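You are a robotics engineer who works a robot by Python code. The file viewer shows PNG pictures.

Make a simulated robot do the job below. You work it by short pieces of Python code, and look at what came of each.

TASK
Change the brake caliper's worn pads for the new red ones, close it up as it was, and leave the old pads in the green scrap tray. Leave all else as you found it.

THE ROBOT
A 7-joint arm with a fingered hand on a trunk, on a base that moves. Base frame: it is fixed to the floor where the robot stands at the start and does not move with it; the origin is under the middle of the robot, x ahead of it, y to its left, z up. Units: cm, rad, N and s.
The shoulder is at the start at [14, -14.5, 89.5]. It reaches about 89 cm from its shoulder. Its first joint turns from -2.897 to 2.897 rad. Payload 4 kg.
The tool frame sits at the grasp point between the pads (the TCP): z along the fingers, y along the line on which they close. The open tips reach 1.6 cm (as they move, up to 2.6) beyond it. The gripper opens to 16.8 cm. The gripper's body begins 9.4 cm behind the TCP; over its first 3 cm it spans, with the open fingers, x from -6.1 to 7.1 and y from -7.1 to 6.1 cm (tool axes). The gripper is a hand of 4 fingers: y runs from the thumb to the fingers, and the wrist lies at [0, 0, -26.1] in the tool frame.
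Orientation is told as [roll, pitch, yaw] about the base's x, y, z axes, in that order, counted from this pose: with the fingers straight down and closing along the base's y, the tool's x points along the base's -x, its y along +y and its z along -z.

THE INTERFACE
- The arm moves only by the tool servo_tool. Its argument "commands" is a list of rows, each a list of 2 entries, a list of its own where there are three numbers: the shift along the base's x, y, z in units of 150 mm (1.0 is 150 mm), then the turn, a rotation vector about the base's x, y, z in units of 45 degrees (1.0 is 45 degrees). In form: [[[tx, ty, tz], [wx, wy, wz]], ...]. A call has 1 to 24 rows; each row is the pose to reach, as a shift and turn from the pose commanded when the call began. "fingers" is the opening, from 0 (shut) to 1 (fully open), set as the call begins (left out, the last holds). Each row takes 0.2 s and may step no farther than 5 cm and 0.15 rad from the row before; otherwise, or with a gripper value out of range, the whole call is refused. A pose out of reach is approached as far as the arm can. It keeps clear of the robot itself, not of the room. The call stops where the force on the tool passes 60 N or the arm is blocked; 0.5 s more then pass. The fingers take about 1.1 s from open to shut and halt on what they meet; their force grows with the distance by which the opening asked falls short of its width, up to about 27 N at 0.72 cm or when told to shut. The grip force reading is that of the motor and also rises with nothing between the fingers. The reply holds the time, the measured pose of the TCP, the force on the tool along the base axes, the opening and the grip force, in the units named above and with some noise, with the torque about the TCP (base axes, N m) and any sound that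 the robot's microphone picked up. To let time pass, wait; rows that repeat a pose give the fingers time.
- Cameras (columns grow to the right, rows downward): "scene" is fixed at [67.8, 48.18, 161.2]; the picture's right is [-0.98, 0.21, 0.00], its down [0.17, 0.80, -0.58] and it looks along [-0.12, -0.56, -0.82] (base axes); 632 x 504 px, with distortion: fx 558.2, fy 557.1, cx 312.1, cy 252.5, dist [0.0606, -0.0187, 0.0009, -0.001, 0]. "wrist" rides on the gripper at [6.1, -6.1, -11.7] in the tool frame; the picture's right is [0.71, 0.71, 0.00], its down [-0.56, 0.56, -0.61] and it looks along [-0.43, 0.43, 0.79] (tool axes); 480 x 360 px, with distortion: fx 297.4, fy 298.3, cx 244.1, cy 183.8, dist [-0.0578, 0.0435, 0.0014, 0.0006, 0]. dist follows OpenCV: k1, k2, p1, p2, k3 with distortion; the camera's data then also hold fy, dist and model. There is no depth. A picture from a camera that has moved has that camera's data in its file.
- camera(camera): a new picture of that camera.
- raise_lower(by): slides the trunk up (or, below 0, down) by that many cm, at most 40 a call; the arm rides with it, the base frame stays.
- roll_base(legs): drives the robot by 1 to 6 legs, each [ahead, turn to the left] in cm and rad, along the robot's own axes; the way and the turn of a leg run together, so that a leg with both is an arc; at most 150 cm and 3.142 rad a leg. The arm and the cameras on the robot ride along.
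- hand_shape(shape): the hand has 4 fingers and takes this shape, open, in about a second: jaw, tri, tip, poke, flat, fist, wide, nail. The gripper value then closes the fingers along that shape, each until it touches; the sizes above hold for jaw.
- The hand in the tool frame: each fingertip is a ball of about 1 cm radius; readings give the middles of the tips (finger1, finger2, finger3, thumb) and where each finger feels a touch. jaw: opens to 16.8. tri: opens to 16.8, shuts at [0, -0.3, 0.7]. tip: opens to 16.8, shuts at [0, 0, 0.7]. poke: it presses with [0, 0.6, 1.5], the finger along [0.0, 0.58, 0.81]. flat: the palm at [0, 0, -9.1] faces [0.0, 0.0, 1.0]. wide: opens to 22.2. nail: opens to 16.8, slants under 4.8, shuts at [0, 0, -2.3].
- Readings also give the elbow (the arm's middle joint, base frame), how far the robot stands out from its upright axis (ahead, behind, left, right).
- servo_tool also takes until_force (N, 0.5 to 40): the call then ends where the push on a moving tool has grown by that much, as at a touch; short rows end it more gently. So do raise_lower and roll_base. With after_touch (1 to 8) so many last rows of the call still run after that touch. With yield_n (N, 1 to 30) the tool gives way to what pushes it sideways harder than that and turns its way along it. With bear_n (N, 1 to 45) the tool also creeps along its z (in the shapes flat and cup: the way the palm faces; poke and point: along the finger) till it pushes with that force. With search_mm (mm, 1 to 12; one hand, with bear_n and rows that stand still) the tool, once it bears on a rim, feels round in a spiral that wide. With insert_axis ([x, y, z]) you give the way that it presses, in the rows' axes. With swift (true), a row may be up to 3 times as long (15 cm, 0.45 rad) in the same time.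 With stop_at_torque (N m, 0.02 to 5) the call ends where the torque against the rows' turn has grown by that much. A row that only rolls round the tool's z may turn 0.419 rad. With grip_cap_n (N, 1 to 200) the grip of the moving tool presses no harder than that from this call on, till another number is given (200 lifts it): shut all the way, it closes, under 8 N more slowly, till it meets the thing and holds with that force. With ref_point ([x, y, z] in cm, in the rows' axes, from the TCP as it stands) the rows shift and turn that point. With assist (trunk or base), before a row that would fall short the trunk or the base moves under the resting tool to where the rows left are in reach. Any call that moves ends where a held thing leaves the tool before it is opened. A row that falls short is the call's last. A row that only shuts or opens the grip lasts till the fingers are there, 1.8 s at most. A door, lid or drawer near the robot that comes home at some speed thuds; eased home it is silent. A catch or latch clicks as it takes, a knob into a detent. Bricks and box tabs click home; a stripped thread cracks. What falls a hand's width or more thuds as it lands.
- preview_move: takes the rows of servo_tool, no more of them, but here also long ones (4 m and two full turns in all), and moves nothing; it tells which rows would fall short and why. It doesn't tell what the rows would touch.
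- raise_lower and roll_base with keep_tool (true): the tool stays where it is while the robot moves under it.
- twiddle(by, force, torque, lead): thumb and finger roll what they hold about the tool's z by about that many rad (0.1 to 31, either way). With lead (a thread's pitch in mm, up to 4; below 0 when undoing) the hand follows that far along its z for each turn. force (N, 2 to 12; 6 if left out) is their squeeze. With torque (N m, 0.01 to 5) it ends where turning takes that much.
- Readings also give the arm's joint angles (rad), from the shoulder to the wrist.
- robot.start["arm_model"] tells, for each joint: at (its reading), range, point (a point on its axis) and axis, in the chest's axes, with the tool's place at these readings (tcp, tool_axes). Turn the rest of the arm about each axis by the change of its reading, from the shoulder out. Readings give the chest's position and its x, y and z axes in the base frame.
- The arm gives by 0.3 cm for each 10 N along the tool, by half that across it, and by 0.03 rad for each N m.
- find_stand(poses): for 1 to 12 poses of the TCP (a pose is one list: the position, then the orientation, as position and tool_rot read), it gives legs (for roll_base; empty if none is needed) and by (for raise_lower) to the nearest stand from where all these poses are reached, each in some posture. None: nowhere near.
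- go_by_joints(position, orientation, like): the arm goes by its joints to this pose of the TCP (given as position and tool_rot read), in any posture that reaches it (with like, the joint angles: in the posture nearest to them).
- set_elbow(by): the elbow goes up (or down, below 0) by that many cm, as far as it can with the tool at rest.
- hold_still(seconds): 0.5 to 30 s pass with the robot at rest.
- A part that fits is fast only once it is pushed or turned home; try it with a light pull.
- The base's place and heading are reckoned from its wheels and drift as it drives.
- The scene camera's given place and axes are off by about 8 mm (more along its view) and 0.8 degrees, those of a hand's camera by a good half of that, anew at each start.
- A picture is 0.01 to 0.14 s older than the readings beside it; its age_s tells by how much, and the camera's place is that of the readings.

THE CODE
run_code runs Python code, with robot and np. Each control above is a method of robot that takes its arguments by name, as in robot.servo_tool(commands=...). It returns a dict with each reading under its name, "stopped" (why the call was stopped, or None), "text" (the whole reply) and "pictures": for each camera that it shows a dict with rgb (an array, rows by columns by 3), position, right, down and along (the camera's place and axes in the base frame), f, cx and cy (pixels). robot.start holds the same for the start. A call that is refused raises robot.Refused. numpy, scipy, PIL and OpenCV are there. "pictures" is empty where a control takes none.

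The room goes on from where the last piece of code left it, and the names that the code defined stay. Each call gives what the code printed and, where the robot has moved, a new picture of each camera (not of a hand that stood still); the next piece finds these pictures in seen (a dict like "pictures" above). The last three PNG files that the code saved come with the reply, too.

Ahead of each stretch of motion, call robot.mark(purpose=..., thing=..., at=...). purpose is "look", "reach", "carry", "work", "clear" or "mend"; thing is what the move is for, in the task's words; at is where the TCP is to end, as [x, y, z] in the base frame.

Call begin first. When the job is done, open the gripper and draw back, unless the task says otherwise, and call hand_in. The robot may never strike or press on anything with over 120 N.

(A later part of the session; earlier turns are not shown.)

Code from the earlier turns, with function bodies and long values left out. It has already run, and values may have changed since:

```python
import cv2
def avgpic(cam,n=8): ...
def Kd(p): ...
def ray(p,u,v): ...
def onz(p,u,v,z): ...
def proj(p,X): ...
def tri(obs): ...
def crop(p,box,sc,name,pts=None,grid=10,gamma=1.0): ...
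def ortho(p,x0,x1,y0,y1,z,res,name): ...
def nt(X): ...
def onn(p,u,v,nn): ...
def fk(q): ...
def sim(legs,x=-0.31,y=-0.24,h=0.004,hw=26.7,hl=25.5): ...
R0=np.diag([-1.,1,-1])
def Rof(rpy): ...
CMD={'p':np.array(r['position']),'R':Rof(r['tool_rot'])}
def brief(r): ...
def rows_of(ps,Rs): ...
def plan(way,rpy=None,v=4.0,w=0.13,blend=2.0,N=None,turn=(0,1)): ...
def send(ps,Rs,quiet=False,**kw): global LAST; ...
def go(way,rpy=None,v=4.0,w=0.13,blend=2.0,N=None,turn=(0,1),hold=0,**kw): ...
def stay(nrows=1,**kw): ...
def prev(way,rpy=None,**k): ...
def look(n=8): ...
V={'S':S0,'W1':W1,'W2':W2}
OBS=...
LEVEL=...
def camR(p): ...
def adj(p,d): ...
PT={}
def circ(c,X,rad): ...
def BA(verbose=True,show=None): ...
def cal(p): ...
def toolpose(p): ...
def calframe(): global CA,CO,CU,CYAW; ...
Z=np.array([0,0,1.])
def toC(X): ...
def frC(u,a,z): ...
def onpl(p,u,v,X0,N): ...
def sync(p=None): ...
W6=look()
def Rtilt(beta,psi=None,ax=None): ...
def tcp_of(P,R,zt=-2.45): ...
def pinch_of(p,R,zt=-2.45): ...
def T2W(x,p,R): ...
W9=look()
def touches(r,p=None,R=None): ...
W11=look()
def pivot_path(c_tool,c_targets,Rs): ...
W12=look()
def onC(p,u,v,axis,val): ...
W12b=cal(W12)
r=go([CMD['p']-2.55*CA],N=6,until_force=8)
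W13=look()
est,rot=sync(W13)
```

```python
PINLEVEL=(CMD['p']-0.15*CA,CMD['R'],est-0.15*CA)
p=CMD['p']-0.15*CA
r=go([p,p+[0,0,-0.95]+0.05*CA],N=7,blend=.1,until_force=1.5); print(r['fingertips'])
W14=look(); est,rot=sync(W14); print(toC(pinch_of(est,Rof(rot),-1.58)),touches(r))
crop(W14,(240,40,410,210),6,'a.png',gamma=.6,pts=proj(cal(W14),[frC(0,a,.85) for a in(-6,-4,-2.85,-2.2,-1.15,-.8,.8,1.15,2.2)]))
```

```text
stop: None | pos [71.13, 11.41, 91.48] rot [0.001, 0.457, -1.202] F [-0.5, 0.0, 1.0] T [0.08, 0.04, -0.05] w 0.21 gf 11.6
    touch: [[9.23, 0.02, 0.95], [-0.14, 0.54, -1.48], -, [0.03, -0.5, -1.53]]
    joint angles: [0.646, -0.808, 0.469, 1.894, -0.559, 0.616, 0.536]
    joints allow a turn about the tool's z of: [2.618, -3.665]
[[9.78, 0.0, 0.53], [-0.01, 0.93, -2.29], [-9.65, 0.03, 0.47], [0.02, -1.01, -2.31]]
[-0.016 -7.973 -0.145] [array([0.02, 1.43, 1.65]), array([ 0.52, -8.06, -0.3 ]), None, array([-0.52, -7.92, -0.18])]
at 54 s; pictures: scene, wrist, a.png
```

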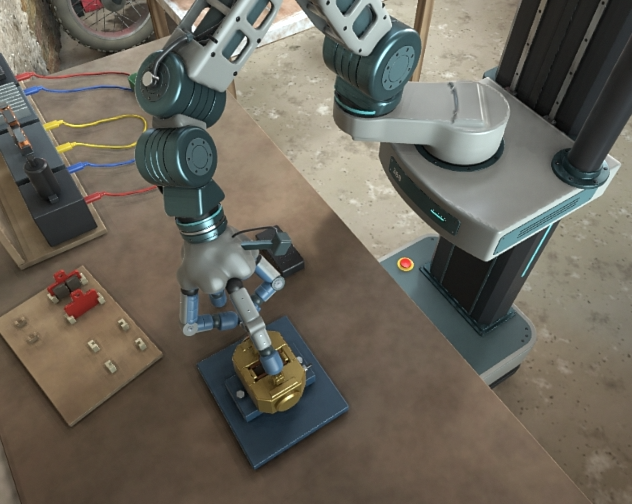

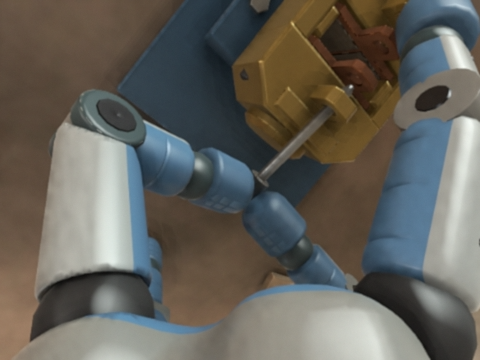

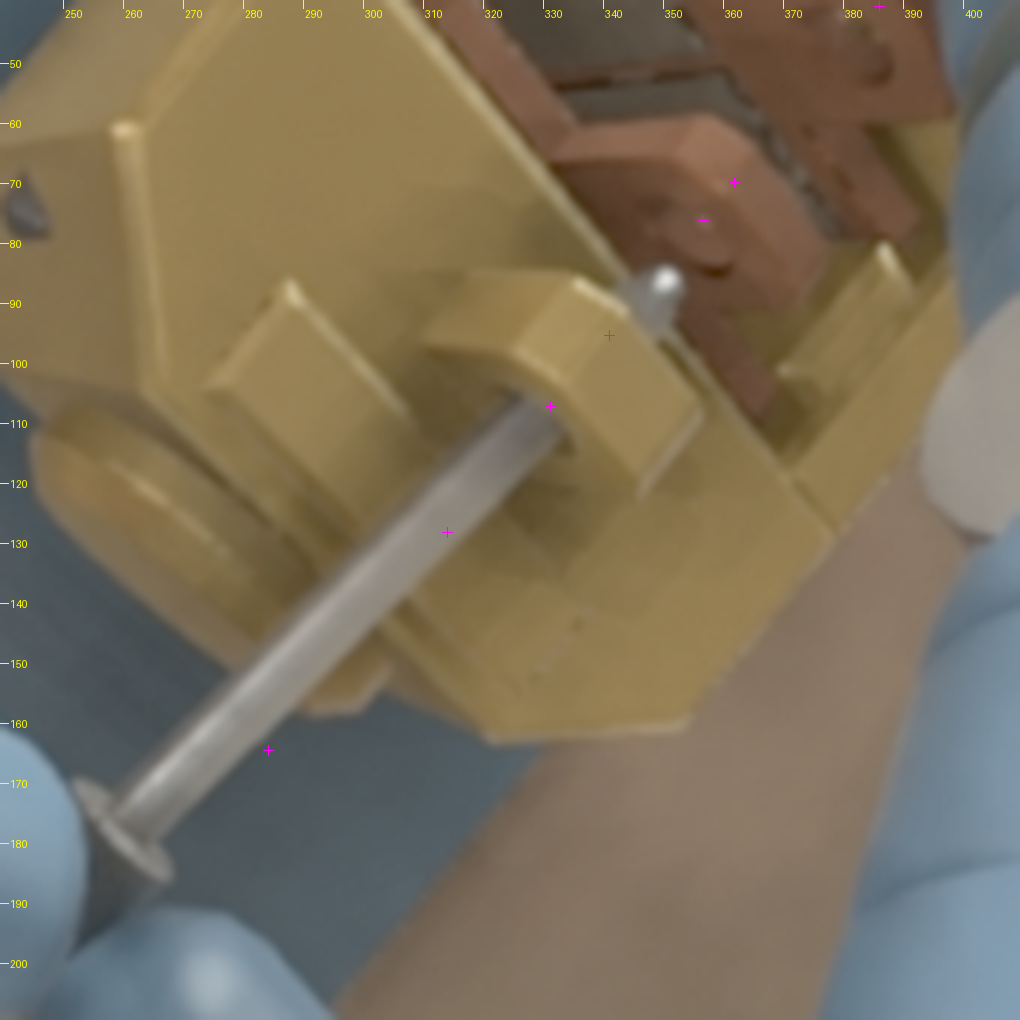

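```python
PINREST=(CMD['p'].copy(),CMD['R'],est.copy())
print('tip',onC(W14,351.5,84.5,0,0),onC(W14,351.5,84.5,2,1.05),'head face',onC(W14,260,178,0,0))
robot.mark(purpose="clear",thing="pad pin of the brake caliper",at=[float(x) for x in CMD['p']+[0,0,6]])
r=stay(2,fingers=0.12); print(r['fingertips'])
W15=look()
crop(W15,(220,50,400,230),6,'a.png',gamma=.6)
```

```text
tip [ 0.    -1.597  0.949] [-0.058 -1.647  1.05 ] head face [-0.    -7.11  -0.101]
stop: None | pos [71.15, 11.41, 91.44] rot [0.0, 0.45, -1.2] F [0.7, -0.7, 0.0] T [0.03, -0.01, 0.01] w 2.06 gf 0.1
    mean force: [-0.09, -0.12, 0.39]
    joint angles: [0.646, -0.81, 0.469, 1.894, -0.555, 0.616, 0.536]
    joints allow a turn about the tool's z of: [2.618, -3.665]
[[12.35, -0.03, -1.17], [-0.02, 2.06, -2.25], [-12.29, -0.03, -1.26], [-0.02, -1.99, -2.32]]
at 56 s; pictures: scene, wrist, a.png
```

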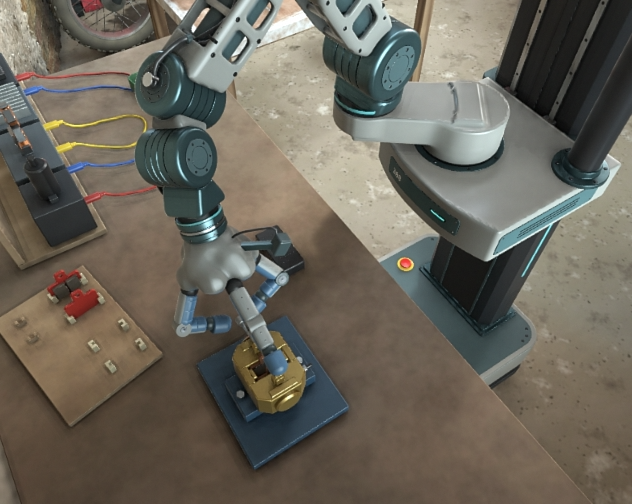

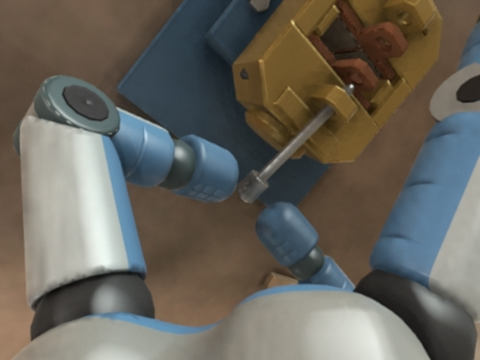

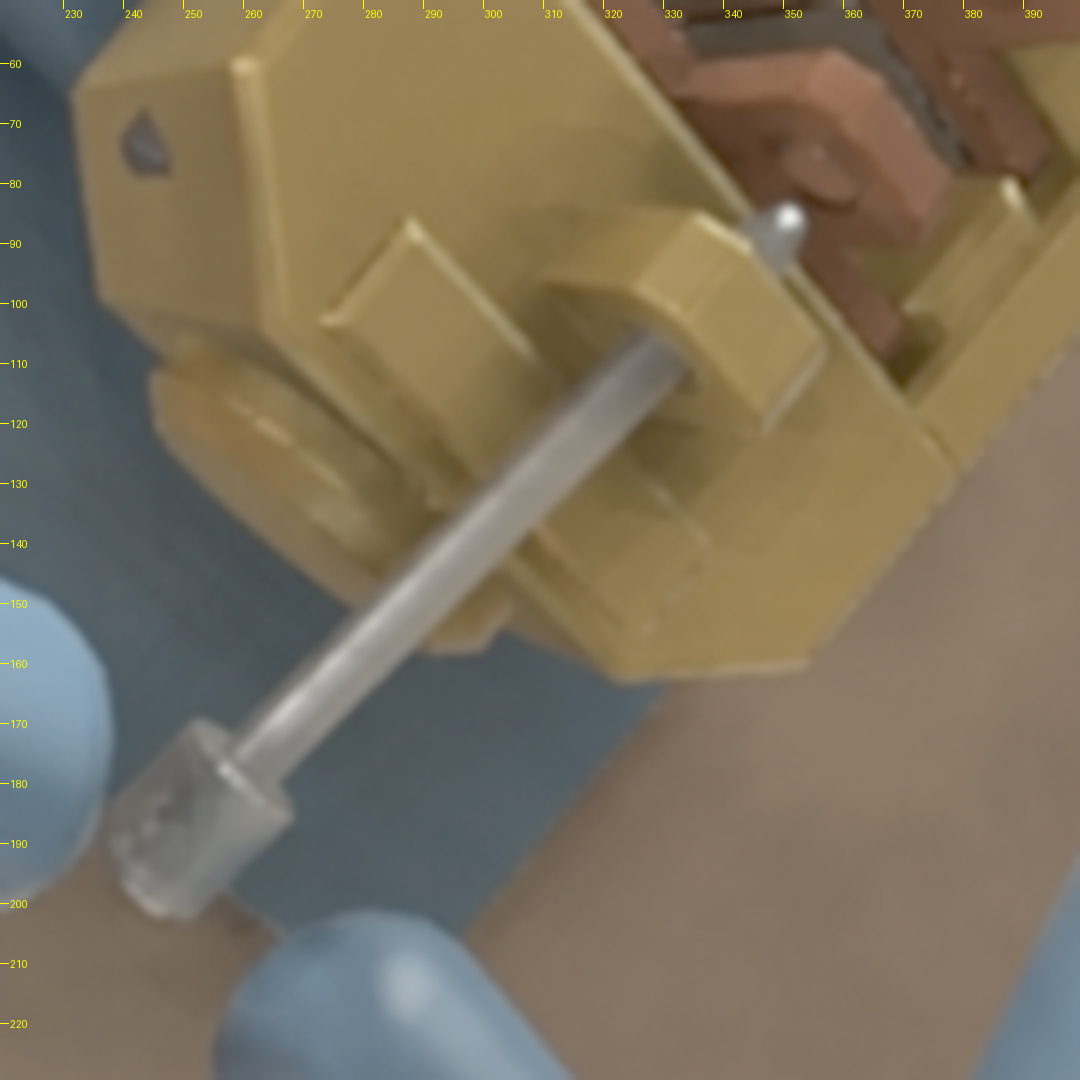

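```python
import time
time.sleep(2.0)
W16=look()
def shift(a,b,box):
    A=cv2.cvtColor(a['rgb'],cv2.COLOR_RGB2GRAY).astype(np.float32)[box[1]:box[3],box[0]:box[2]]
    B=cv2.cvtColor(b['rgb'],cv2.COLOR_RGB2GRAY).astype(np.float32)[box[1]:box[3],box[0]:box[2]]
    M=np.eye(2,3,dtype=np.float32); cc_,M=cv2.findTransformECC(A,B,M,cv2.MOTION_TRANSLATION,(3,100,1e-6),None,3); return M[:,2],round(cc_,3)
print('head',shift(W15,W16,(238,160,285,205)),'tip',shift(W15,W16,(343,80,357,94)),'body',shift(W15,W16,(250,50,320,120)))
```

```text
head (array([-0.005,  0.002], dtype=float32), 1.0) tip (array([ 0.007, -0.003], dtype=float32), 1.0) body (array([0.004, 0.003], dtype=float32), 1.0)
at 56 s; pictures: none, as the robot has not moved
```

```python
RD=Rtilt(-8)
tg=tcp_of(frC(0,-0.97,5.6),RD,0.68)
robot.mark(purpose="reach",thing="worn pad (right)",at=[float(x) for x in tcp_of(frC(0,-0.97,1.3),RD,0.68)])
p=CMD['p'].copy()
ps,Rs=plan([p+[0,0,4.5],tg],RD,blend=2.5,turn=(0.25,1),w=0.12)
for p_,R_ in zip(ps,Rs): print([toC(T2W(x,p_,R_))[1:].round(1) for x in ([12.35,0,-1.2],[0,0,-2.3],[-12.35,0,-1.2])])
r=send(ps,Rs)
r=robot.hand_shape(shape='tip'); LAST=r
W17=look(); est,rot=sync(W17); print(toC(pinch_of(est,Rof(rot),.68)))
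crop(W17,(160,20,360,200),6,'a.png',gamma=.7)
```

```text
[array([3.5, 5.2]), array([-8.1,  0.8]), array([-18.7,  -5.6])]
[array([3.5, 6. ]), array([-8.1,  1.6]), array([-18.7,  -4.8])]
[array([3.5, 7.3]), array([-8.1,  2.9]), array([-18.7,  -3.5])]
[array([4.4, 7.9]), array([-7.5,  4.5]), array([-18.6,  -1. ])]
[array([6. , 7.9]), array([-6.3,  5.8]), array([-17.9,   1.6])]
[array([7.7, 7.4]), array([-4.7,  6.7]), array([-16.7,   3.8])]
[array([9.3, 6.7]), array([-3. ,  7.5]), array([-15.3,   6. ])]
[array([10.6,  6.2]), array([-1.7,  8.1]), array([-14.1,   7.8])]
[array([11.3,  5.9]), array([-0.8,  8.4]), array([-13.2,   8.8])]
[array([11.5,  5.7]), array([-0.6,  8.6]), array([-12.9,   9.2])]
stop: None | pos [68.84, 17.15, 99.5] rot [-0.005, -0.145, -1.198] F [0.8, 0.4, 0.7] T [0.03, -0.01, 0.02] w 2.06 gf 0.0
    joint angles: [0.197, -0.894, 0.407, 1.567, 0.335, 1.246, 0.391]
    joints allow a turn about the tool's z of: [2.618, -3.316]
[-0.075 -1.17   5.673]
at 59 s; pictures: scene, wrist, a.png
```

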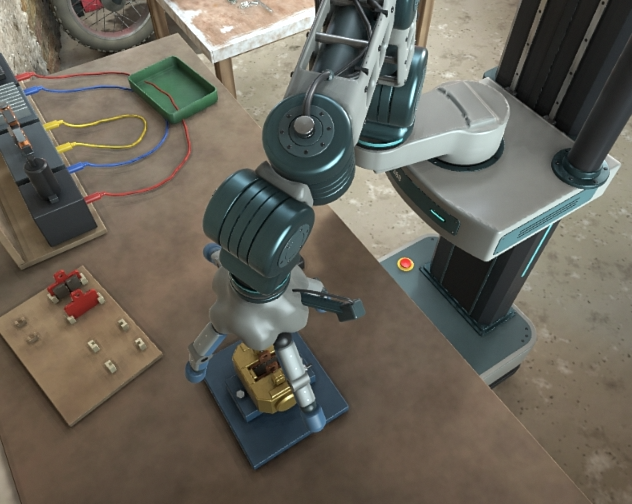

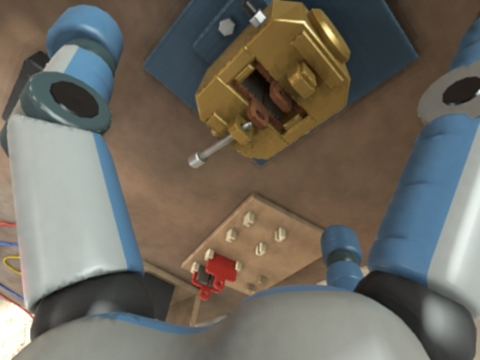

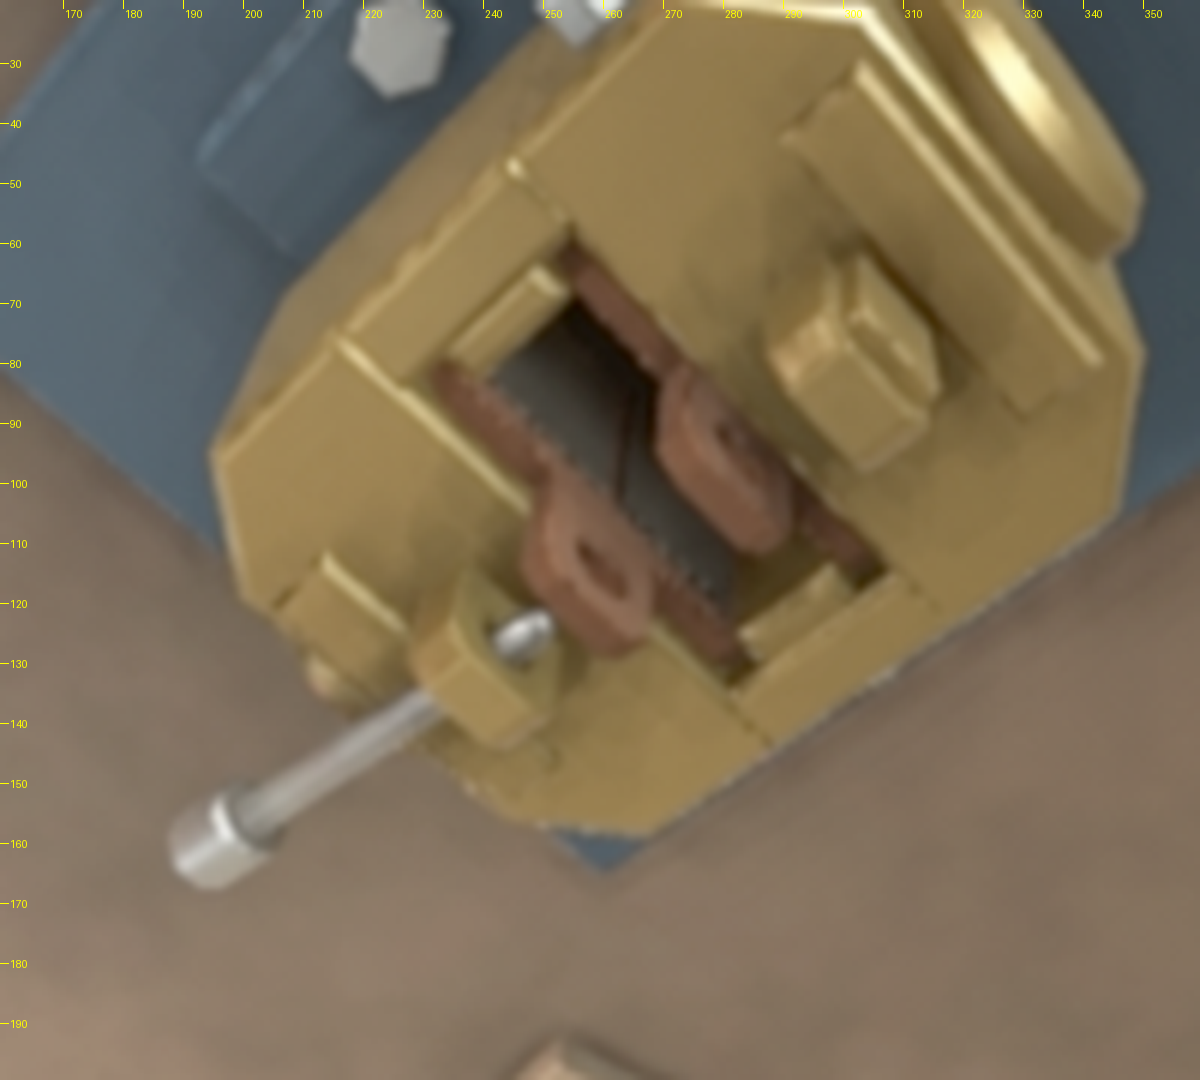

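```python
V.update(W6=W6,W9=W9,W11=W11,W12=W12,W13=W13,W15=W15,W17=W17)
def add(k,**o): OBS.setdefault(k,{}).update(o)
add('bodA',W17=(194.5,94.5),W12=(216.5,108.5),W13=(252,64),W15=(260,60.5),W6=(204.5,104.5),W11=(213,114.5))
add('bodC',W17=(346,105)); add('bodD',W17=(267.5,158.5),W12=(312,194.5),W13=(342,158.5),W15=(353,160),W11=(310.5,201))
add('seamA',W17=(216,76.5),W5=(232.5,54.5),W12=(246,74.5),W11=(245,80),W6=(233,78),W9=(218.5,103),S=(285.5,343.5))
add('ribA',W17=(213.7,112.5),W5=(228.7,96),W12=(243.7,133),W11=(240,139),W13=(278.5,89),W15=(288,87),S=(267,337))
add('plD',W17=(260,164.7),W9=(245,244)); add('plA',W17=(144.5,66)); add('plC',W17=(419,55)); add('blkA',W17=(192.5,45.5))
add('ledN+',W17=(249,65),W5=(266,41.5),W12=(286,56.5),W11=(291,61),W6=(276,62))
add('ledF+',W17=(298,114),W5=(314.5,93.5),W12=(343,121),W11=(352,130),W13=(374,83),W15=(387.5,80.5),W9=(318,143.5),W6=(334,124.5))
add('ledF-',W17=(283,125),W5=(299.5,105),W12=(326.5,139),W11=(331,148),W13=(358,102),W15=(370.5,100),W9=(301,162.5),W6=(315,137))
add('ledN-',W17=(235,78.5),W5=(252,56),W12=(269.5,75.5),W11=(271,81.5),W6=(257.5,79.5))
add('winF+',W17=(308,114.5),W5=(327.5,94.5),W12=(357,118.5),W11=(367.5,128.5),W13=(388,81),W9=(333,142),W6=(348.5,125))
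add('seamD',W17=(287.5,144),W5=(302.5,124.5),W12=(335.5,164),W11=(338.5,174),W13=(366.5,127.5),W15=(378,129),W9=(310,185),W6=(319.5,160.5))
LEVEL[3]+=['seamA','seamD']
BA(show=[]); calframe()
for k in('bodA','bodB','bodC','bodD','seamA','seamD','ribA','ledN+','ledN-','ledF+','ledF-','winF+'): print(k,toC(PT[k]))
print({v:V[v]['e'][:3].round(2) for v in V if v!='S'})
print('hole near',onC(W17,260,114.5,2,.8),onC(W17,260,114.5,0,0),'hole far',onC(W17,282.5,93,0,0))
```

```text
S rms 0.42 [('plC', array([-1.4, -0.2]))]
W1 rms 0.32 []
W2 rms 0.37 [('bodC', array([-0.3,  1.6]))]
W3 rms 0.4 []
W5 rms 0.56 [('plA', array([1.2, 0.4])), ('winF+', array([-1.4, -0.6])), ('seamD', array([1.1, 1.7]))]
W6 rms 0.47 []
W9 rms 0.54 [('ledF-', array([ 0.6, -1.3]))]
W11 rms 0.47 [('bodA', array([-1.3,  0.3]))]
W12 rms 0.28 []
W13 rms 0.28 []
W15 rms 0.47 []
W17 rms 0.54 [('winF+', array([1.3, 0.8]))]
w [-0.077  0.014 -0.631 -0.005 -0.002  0.   ] sd [0.103 0.091 0.119 0.003 0.003 0.004]
s [-0.6    1.54   0.014  0.006 -0.013 -0.016]
[68.472 18.266 93.132] 21.33132627264786
bodA [-3.487 -3.319  0.012]
bodB [-3.497  3.275  0.004]
bodC [3.492 3.368 0.005]
bodD [ 3.491 -3.324 -0.021]
seamA [-3.421 -1.314  0.013]
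seamD [ 3.366 -1.289  0.017]
ribA [-1.848 -3.297  0.168]
ledN+ [-2.478  0.59  -0.17 ]
ledN- [-2.521 -0.578 -0.073]
ledF+ [ 2.124  0.644 -0.207]
ledF- [ 2.101 -0.628 -0.251]
winF+ [ 2.592  1.205 -0.02 ]
{'W1': array([-0.  ,  0.02,  0.  ]), 'W2': array([-0.03,  0.03, -0.04]), 'W3': array([-0.02, -0.  , -0.02]), 'W5': array([ 0.07, -0.05,  0.05]), 'W6': array([-0.04,  0.01,  0.07]), 'W9': array([ 0.01, -0.01,  0.03]), 'W11': array([ 0.05,  0.01, -0.06]), 'W12': array([-0.1 ,  0.02, -0.04]), 'W13': array([ 0.02, -0.01, -0.03]), 'W15': array([ 0.  ,  0.02, -0.  ]), 'W17': array([ 0.03, -0.03,  0.02])}
hole near [ 0.069 -0.798  0.8  ] [ 0.    -0.716  0.978] hole far [0.    1.131 0.549]
at 59 s; pictures: none, as the robot has not moved
```

```python
PSI=CYAW-np.pi/2; RD=Rtilt(-8)
def estimate(p):
    # tool pose from a picture whose own error has been fitted against the caliper
    q=adj(p,p.get('e',np.zeros(6))); a,b=toolpose(q); return a,b
est,rot=estimate(W17); print(toC(pinch_of(est,Rof(rot),.68)),rot,toC(pinch_of(CMD['p'],CMD['R'],.68)))
CMD['p']=(est+CMD['p']*2)/3
tg=tcp_of(frC(0,-0.97,1.65),RD,0.68)
r=go([tg+[0,0,1.5],tg],RD,N=6,fingers=0.15,blend=1,hold=1); print(r['fingertips'])
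W18=look(); est,rot=sync(W18); print(toC(pinch_of(est,Rof(rot),.68)),rot)
def wire(p,pts): return proj(cal(p),[frC(*x) for x in pts])
KEY=['bodA','bodC','bodD','seamA','seamD','ribA','ledN+','ledN-','ledF+','ledF-','winF+']
crop(W18,(160,50,360,230),6,'a.png',gamma=.7,pts=proj(cal(W18),[PT[k] for k in KEY]))
```

```text
[-0.003 -1.303  5.57 ] [-0.004 -0.143 -1.201] [ 0.037 -1.116  5.569]
stop: None | pos [68.88, 17.41, 95.44] rot [-0.005, -0.145, -1.198] F [0.0, 0.0, 0.4] T [0.01, -0.03, 0.0] w 4.04 gf 0.1
    joint angles: [0.211, -0.904, 0.464, 1.627, 0.255, 1.133, 0.473]
    joints allow a turn about the tool's z of: [2.618, -3.491]
[[12.47, -0.01, -1.26], [0.02, 3.35, 0.7], [-12.34, -0.02, -1.2], [0.08, -2.76, 0.67]]
[ 0.017 -1.044  1.619] [-0.004 -0.143 -1.199]
at 61 s; pictures: scene, wrist, a.png
```

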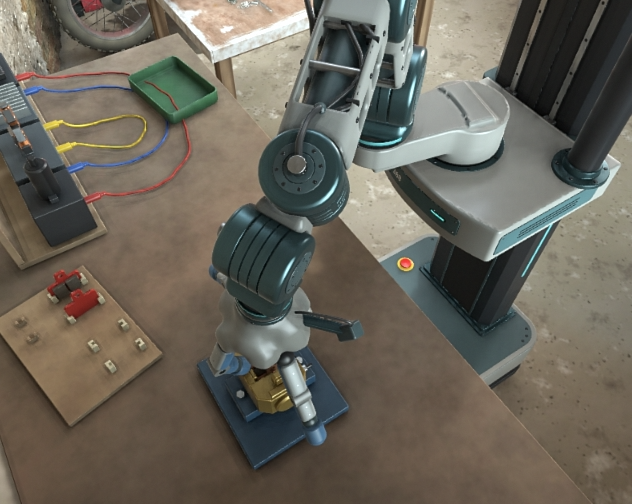

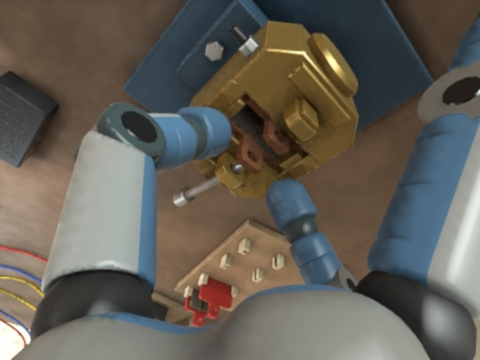

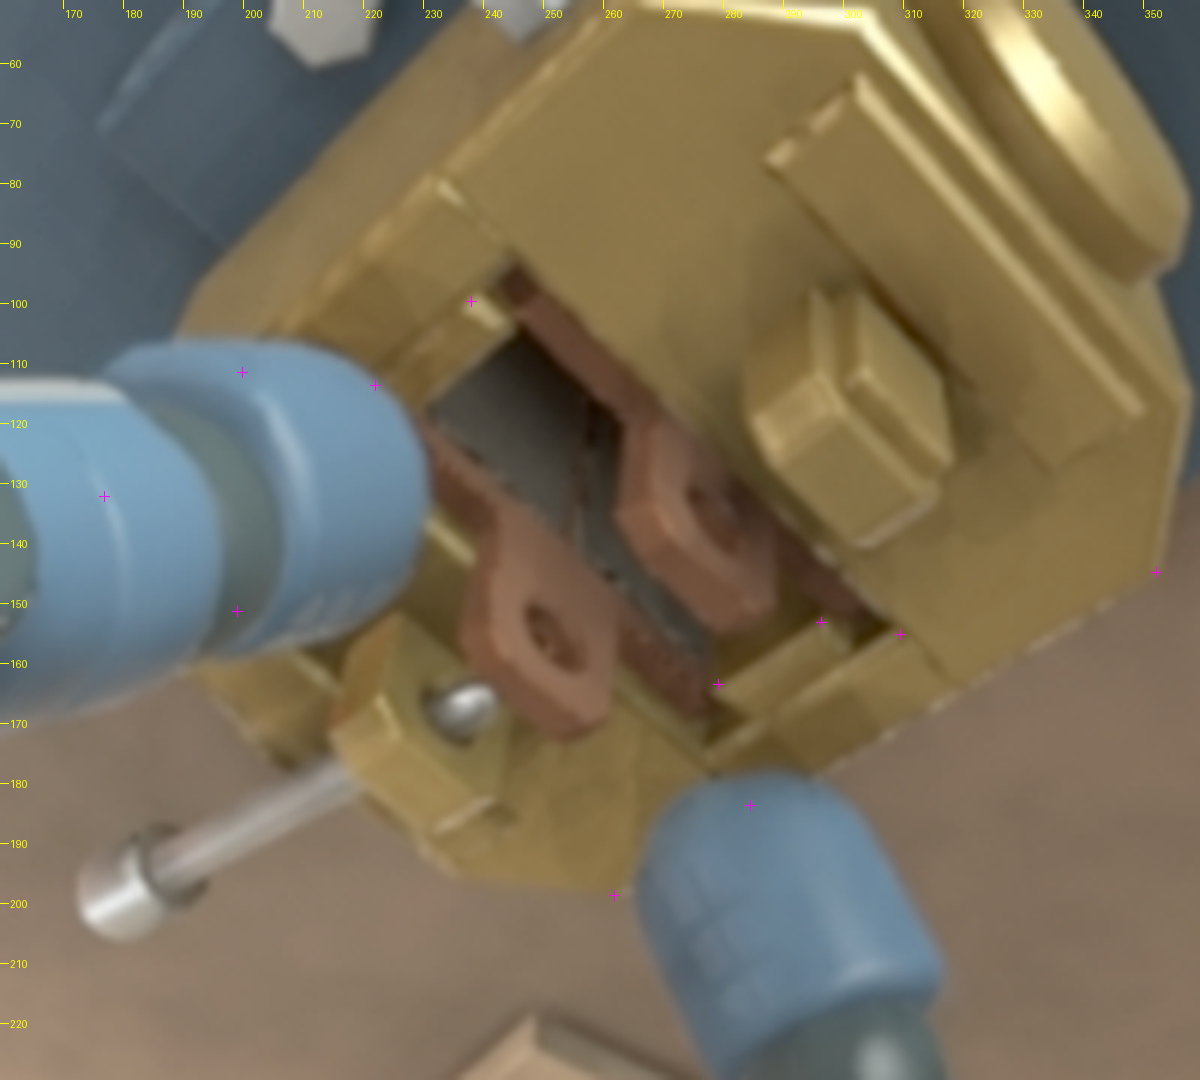

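```python
r=go([CMD['p']+[0,0,-0.7]+0.05*CA],N=4,until_force=1.5); print(r['fingertips'])
est,rot=sync(); print(toC(pinch_of(est,Rof(rot),.68)),touches(r))
```

```text
stop: stopped in row 3: the force on the tool changed by as much as was asked; the commanded pose now lies on the row's line, as far along as the tool got | pos [68.87, 17.38, 95.22] rot [-0.005, -0.145, -1.198] F [0.1, 0.0, 0.3] T [-0.02, -0.02, 0.01] w 2.67 gf 0.0
    joint angles: [0.209, -0.902, 0.468, 1.627, 0.253, 1.129, 0.475]
    joints allow a turn about the tool's z of: [2.618, -3.491]
    stopped in row 3: the force on the tool changed by as much as was asked; the commanded pose now lies on the row's line, as far along as the tool got
[[12.33, -0.01, -1.22], [0.06, 2.36, 0.68], [-12.46, 0.02, -1.31], [0.0, -2.27, 0.73]]
[ 0.041 -0.962  1.477] None
at 62 s; pictures: scene, wrist
```

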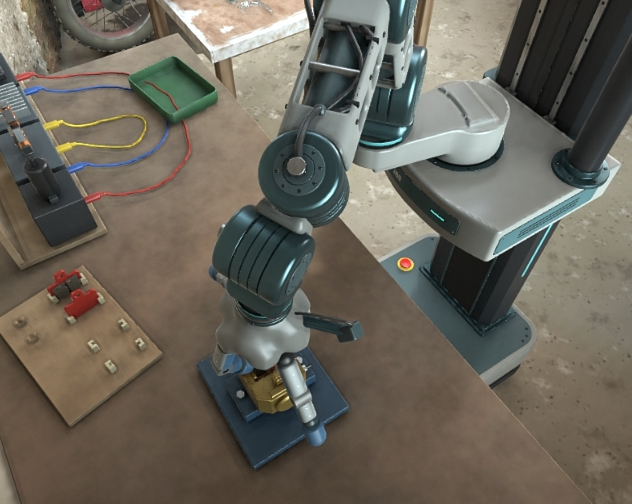

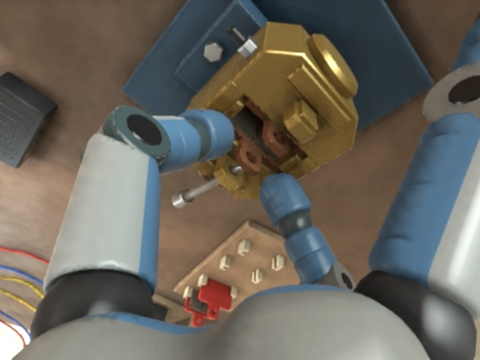

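```python
CMD['p']=est.copy()
r=go([CMD['p']+[0,0,-0.42]],N=3,until_force=2.5); print(r['fingertips'])
est,rot=sync(); print(toC(pinch_of(est,Rof(rot),.68)),touches(r))
```

```text
stop: stopped in row 3: the force on the tool changed by as much as was asked; the commanded pose now lies on the row's line, as far along as the tool got | pos [68.9, 17.3, 94.98] rot [-0.005, -0.145, -1.198] F [-0.4, 0.0, 1.2] T [0.02, 0.06, -0.04] w 2.53 gf 0.1
    touch: [-, -, -, [-0.1, -2.26, 1.78]]
    joint angles: [0.211, -0.904, 0.469, 1.632, 0.25, 1.122, 0.478]
    joints allow a turn about the tool's z of: [2.618, -3.491]
    stopped in row 3: the force on the tool changed by as much as was asked; the commanded pose now lies on the row's line, as far along as the tool got
[[12.43, -0.03, -1.34], [-0.03, 2.13, 0.52], [-12.46, 0.02, -1.31], [-0.03, -2.2, 0.74]]
[ 0.01  -1.089  1.169] [None, None, None, array([-2.26, -1.35,  0.11])]
at 64 s; pictures: scene, wrist
```

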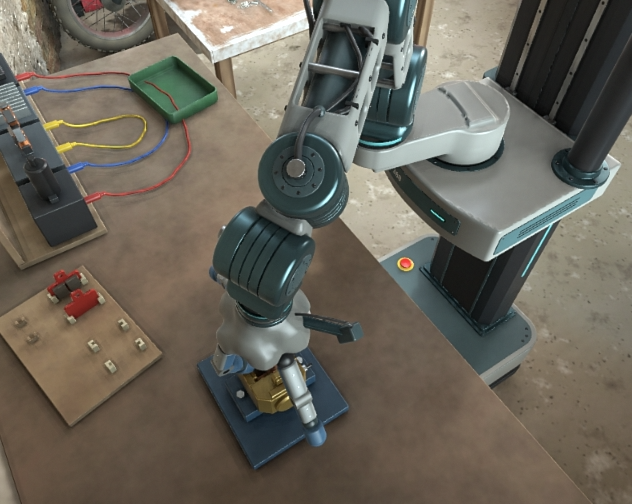

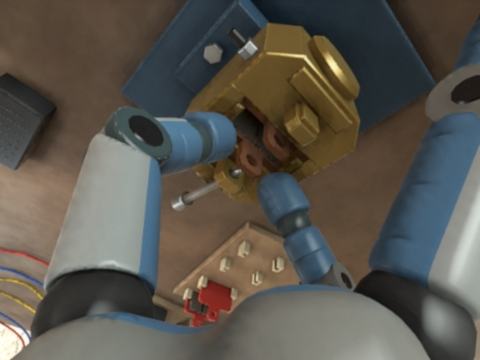

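```python
r=go([CMD['p']+[0,0,0.04]],N=1,hold=3,fingers=0.0,grip_cap_n=12); print(r['fingertips'])
W19=look(); est,rot=sync(W19); print(toC(pinch_of(est,Rof(rot),.68)),touches(r))
crop(W19,(180,70,340,220),7,'a.png',gamma=.7)
```

```text
stop: None | pos [68.92, 17.28, 95.0] rot [-0.005, -0.145, -1.198] F [0.3, -0.4, -0.6] T [0.0, -0.01, 0.0] w 1.5 gf 11.9
    mean force: [-0.02, 0.07, 0.82]
    touch: [-, [-0.02, 0.79, 0.64], -, [0.02, -0.78, 0.52]]
    joint angles: [0.211, -0.904, 0.469, 1.634, 0.25, 1.122, 0.478]
    joints allow a turn about the tool's z of: [2.618, -3.491]
[[11.05, -0.03, -0.28], [0.05, 1.51, 0.53], [-11.22, 0.05, -0.33], [0.07, -1.43, 0.56]]
[ 0.017 -1.114  1.184] [None, array([ 0.81, -1.13,  1.22]), None, array([-0.76, -1.07,  1.34])]
at 65 s; pictures: scene, wrist, a.png
```

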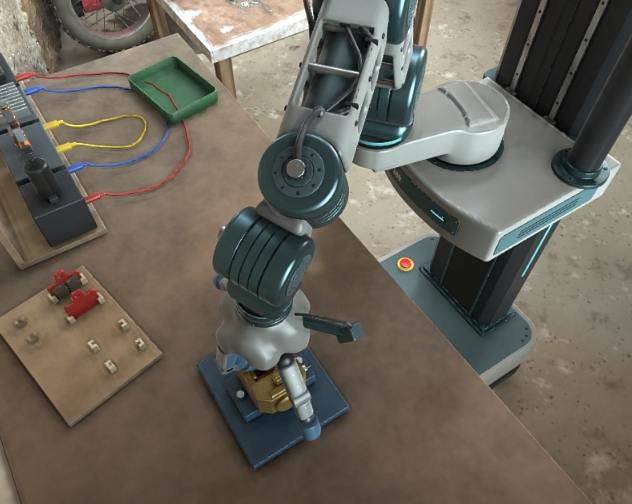

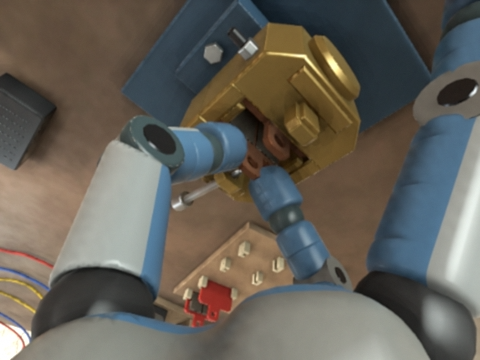

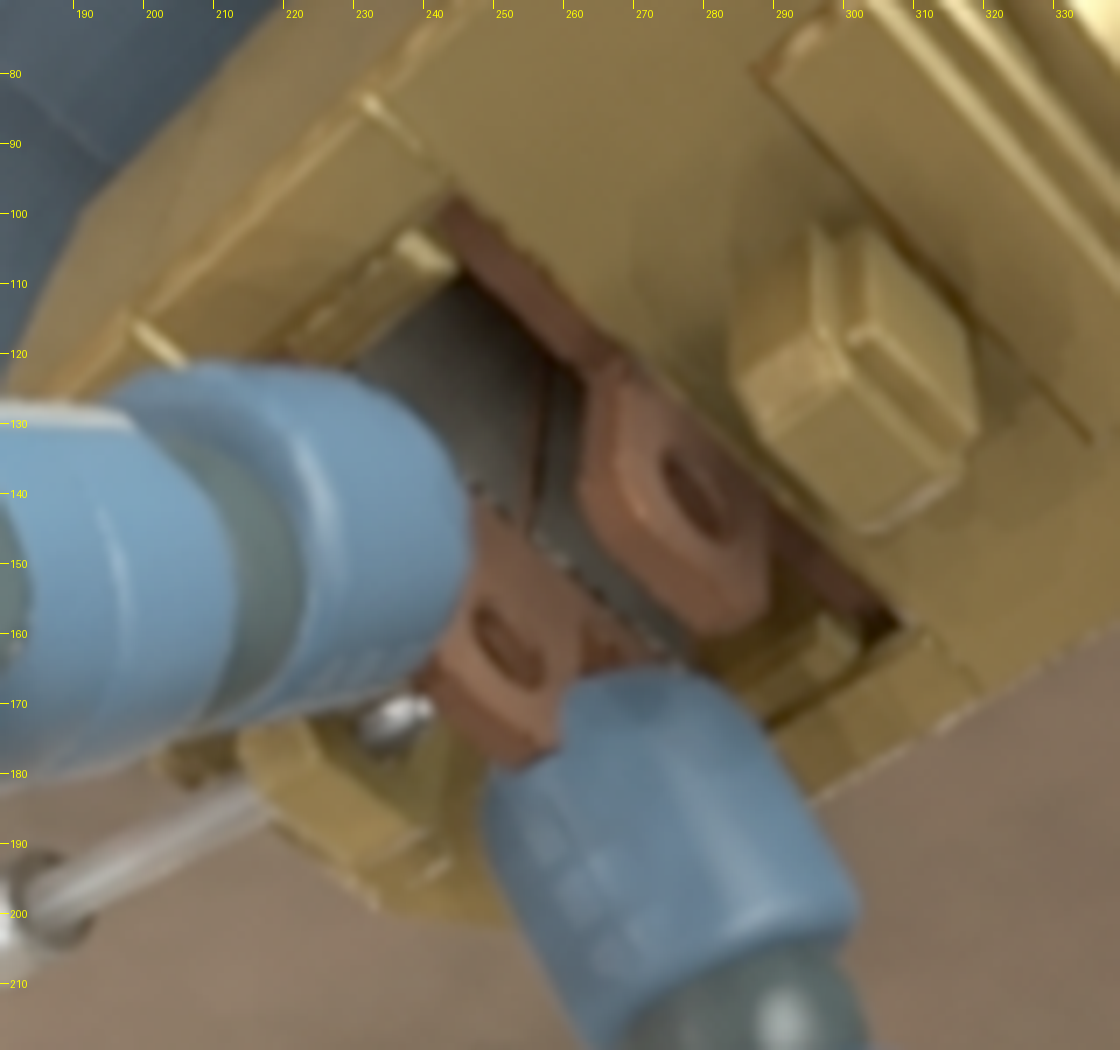

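```python
SEAT1=(est.copy(),rot.copy(),CMD['p'].copy())
robot.mark(purpose="carry",thing="worn pad (right) to the green scrap tray",at=[76,-48,91])
r=go([CMD['p']+[0,0,5.2]],N=8,until_force=8); print(r['fingertips'])
W20=look(); est,rot=sync(W20); print(toC(pinch_of(est,Rof(rot),.68)),touches(r))
crop(W20,(190,50,340,200),7,'a.png',gamma=.7)
S20=avgpic('scene',8); c=cal(S20)
crop(S20,(115,40,235,135),9,'b.png')
for z in(87.5,88.5): print([onz(c,*q,z) for q in [(173,56),(216.5,90),(172,114),(128.5,77)]])
```

```text
stop: None | pos [68.81, 17.41, 100.14] rot [-0.005, -0.145, -1.198] F [1.1, 0.7, -0.2] T [-0.05, 0.04, 0.01] w 1.48 gf 12.0
    touch: [-, [-0.05, 0.86, 0.55], -, [0.0, -0.84, 0.57]]
    joint angles: [0.169, -0.873, 0.394, 1.557, 0.361, 1.267, 0.368]
    joints allow a turn about the tool's z of: [2.618, -3.316]
[[9.79, 0.01, 0.5], [0.05, 1.51, 0.53], [-9.77, 0.01, 0.53], [0.07, -1.43, 0.56]]
[ 0.064 -1.008  6.414] [None, array([ 0.92, -1.04,  6.55]), None, array([-0.78, -0.99,  6.53])]
[array([ 77.677, -58.131,  87.5  ]), array([ 69.765, -45.317,  87.5  ]), array([ 78.906, -39.714,  87.5  ]), array([ 86.939, -52.688,  87.5  ])]
[array([ 77.553, -56.656,  88.5  ]), array([ 69.75 , -44.018,  88.5  ]), array([ 78.765, -38.492,  88.5  ]), array([ 86.688, -51.287,  88.5  ])]
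at 68 s; pictures: scene, wrist, a.png, b.png
```

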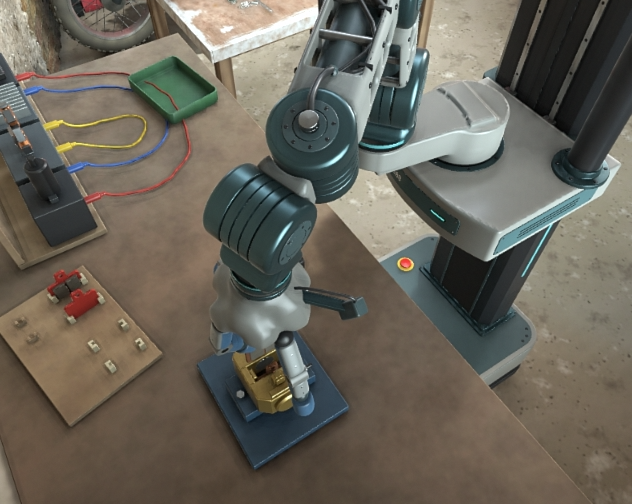

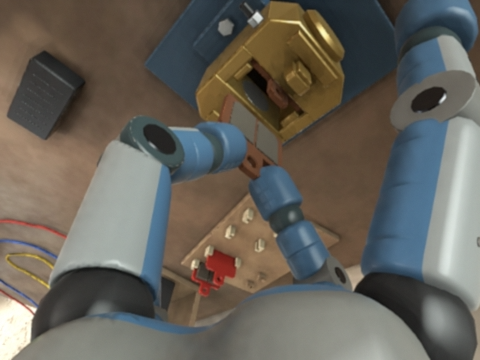

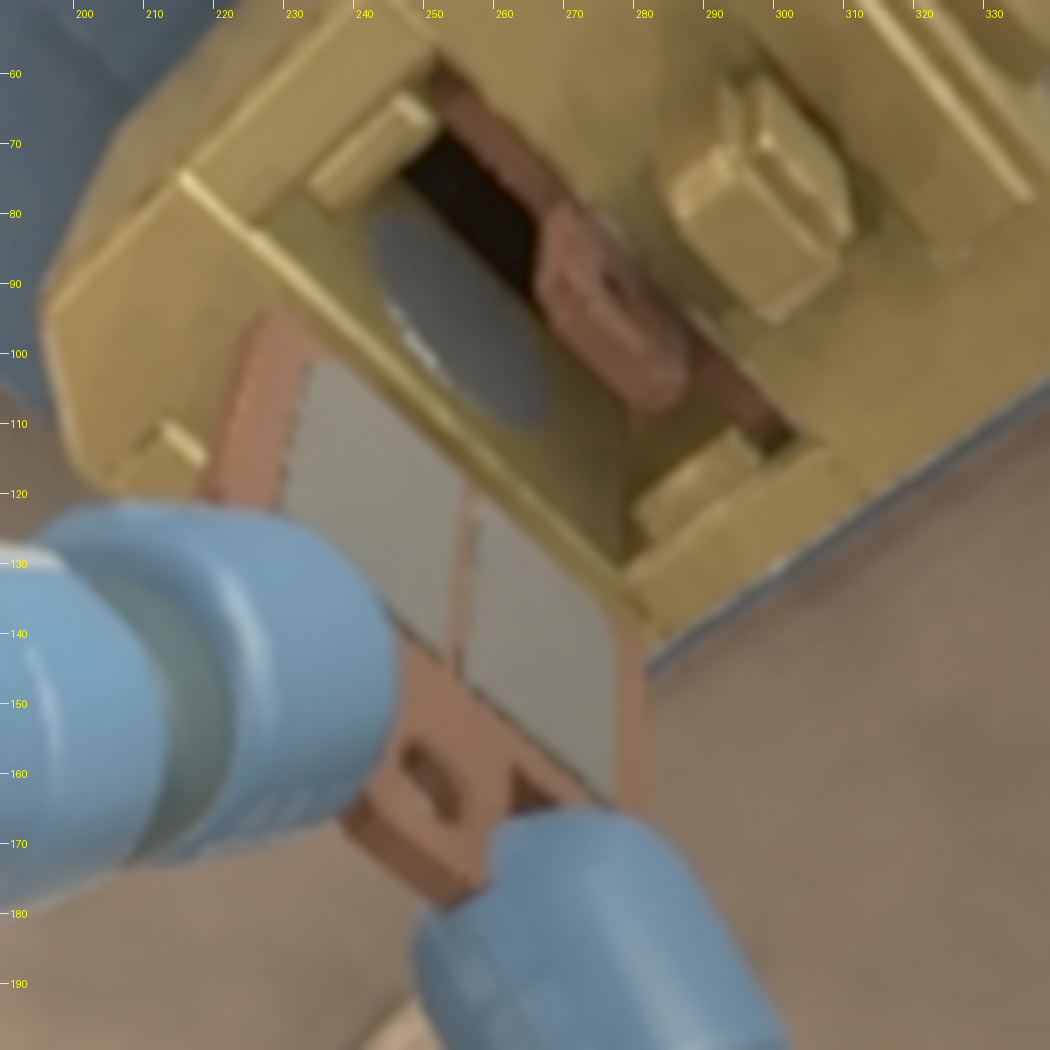

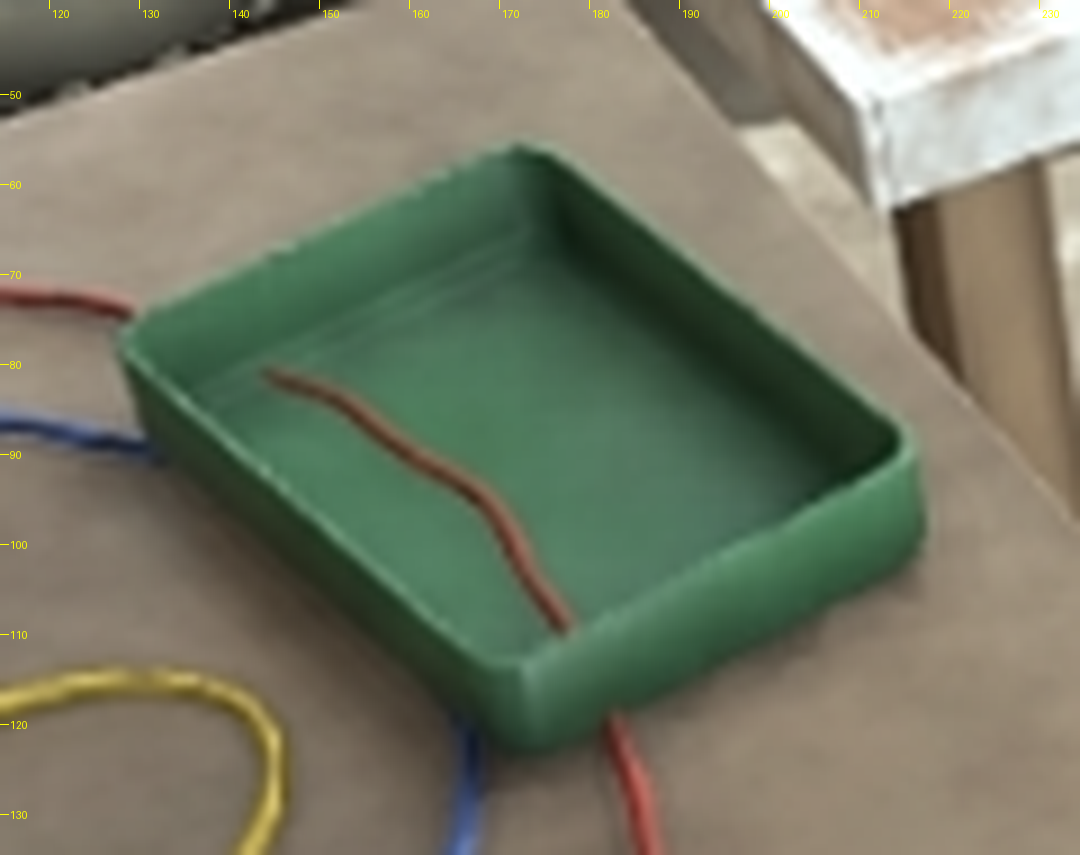

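```python
print('groove bottom',onC(W20,257,118,0,0),'groove top',onC(W20,254.5,145.5,0,0),'hole',onC(W20,251.5,161.5,0,0),'seated hole',onC(W19,252,162,0,0))
print('corners',[onC(W20,*q,1,-0.8) for q in[(229.5,93.5),(226,95),(281.5,142)]])
TL=np.array([np.cos(np.radians(-58.3)),np.sin(np.radians(-58.3)),0]); TS=np.cross(Z,TL); TC=np.array([78.3,-48.4,85.2])
PSIT=np.radians(-148.3); RT=Rtilt(7,PSIT,TL)
print(RT.as_matrix()@R0)
tg=tcp_of(TC+3*TL+0.7*TS+[0,0,9],RT,.55)
p=CMD['p'].copy()
prev([p+[0,0,3],tg+[0,6,5],tg],RT,blend=[2.5,6],v=4.8,turn=(.05,.95))
```

```text
groove bottom [-0.    -0.497  2.369] groove top [-0.    -0.389  5.316] hole [-0.    -0.46   6.627] seated hole [-0.    -0.647  1.102]
corners [array([-2.149, -0.8  ,  1.867]), array([-2.343, -0.8  ,  2.339]), array([ 2.652, -0.8  ,  1.825])]
[[ 0.844  0.525  0.104]
 [ 0.522 -0.851  0.064]
 [ 0.122 -0.    -0.993]]
19 every row is in reach
fingertips at the last pose, as now bent (base frame): [[88.7, -45.4, 95.5], [81.2, -51.8, 94.2], [72.2, -55.6, 93.0], [79.7, -49.3, 94.1]]
at 68 s; pictures: scene, wrist
```

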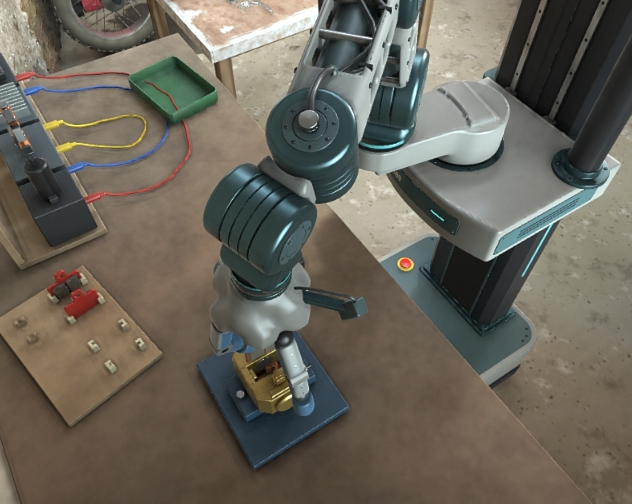

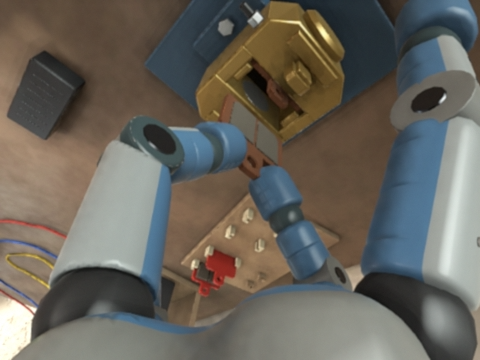

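```python
r=go([p+[0,0,3],tg+[0,6,5],tg],RT,blend=[2.5,6],v=4.8,turn=(.05,.95),hold=1)
W21=look(); est,rot=sync(W21)
crop(W21,(100,0,420,260),4,'a.png',gamma=.8,grid=20,pts=proj(cal(W21),[TC+i*7.6*TL+j*5.35*TS+[0,0,2.7] for i in(-1,0,1) for j in(-1,0,1)]))
```

```text
stop: None | pos [80.3, -50.5, 94.74] rot [0.004, 0.127, -2.591] F [0.2, -0.3, -0.4] T [0.01, -0.02, -0.03] w 1.48 gf 11.7
    touch: [-, [-0.07, 0.74, 0.5], -, [0.05, -0.8, 0.63]]
    joint angles: [1.197, -0.227, 0.522, 1.555, -0.209, 1.0, 0.607]
    joints allow a turn about the tool's z of: [2.443, -3.84]
at 72 s; pictures: scene, wrist, a.png
```

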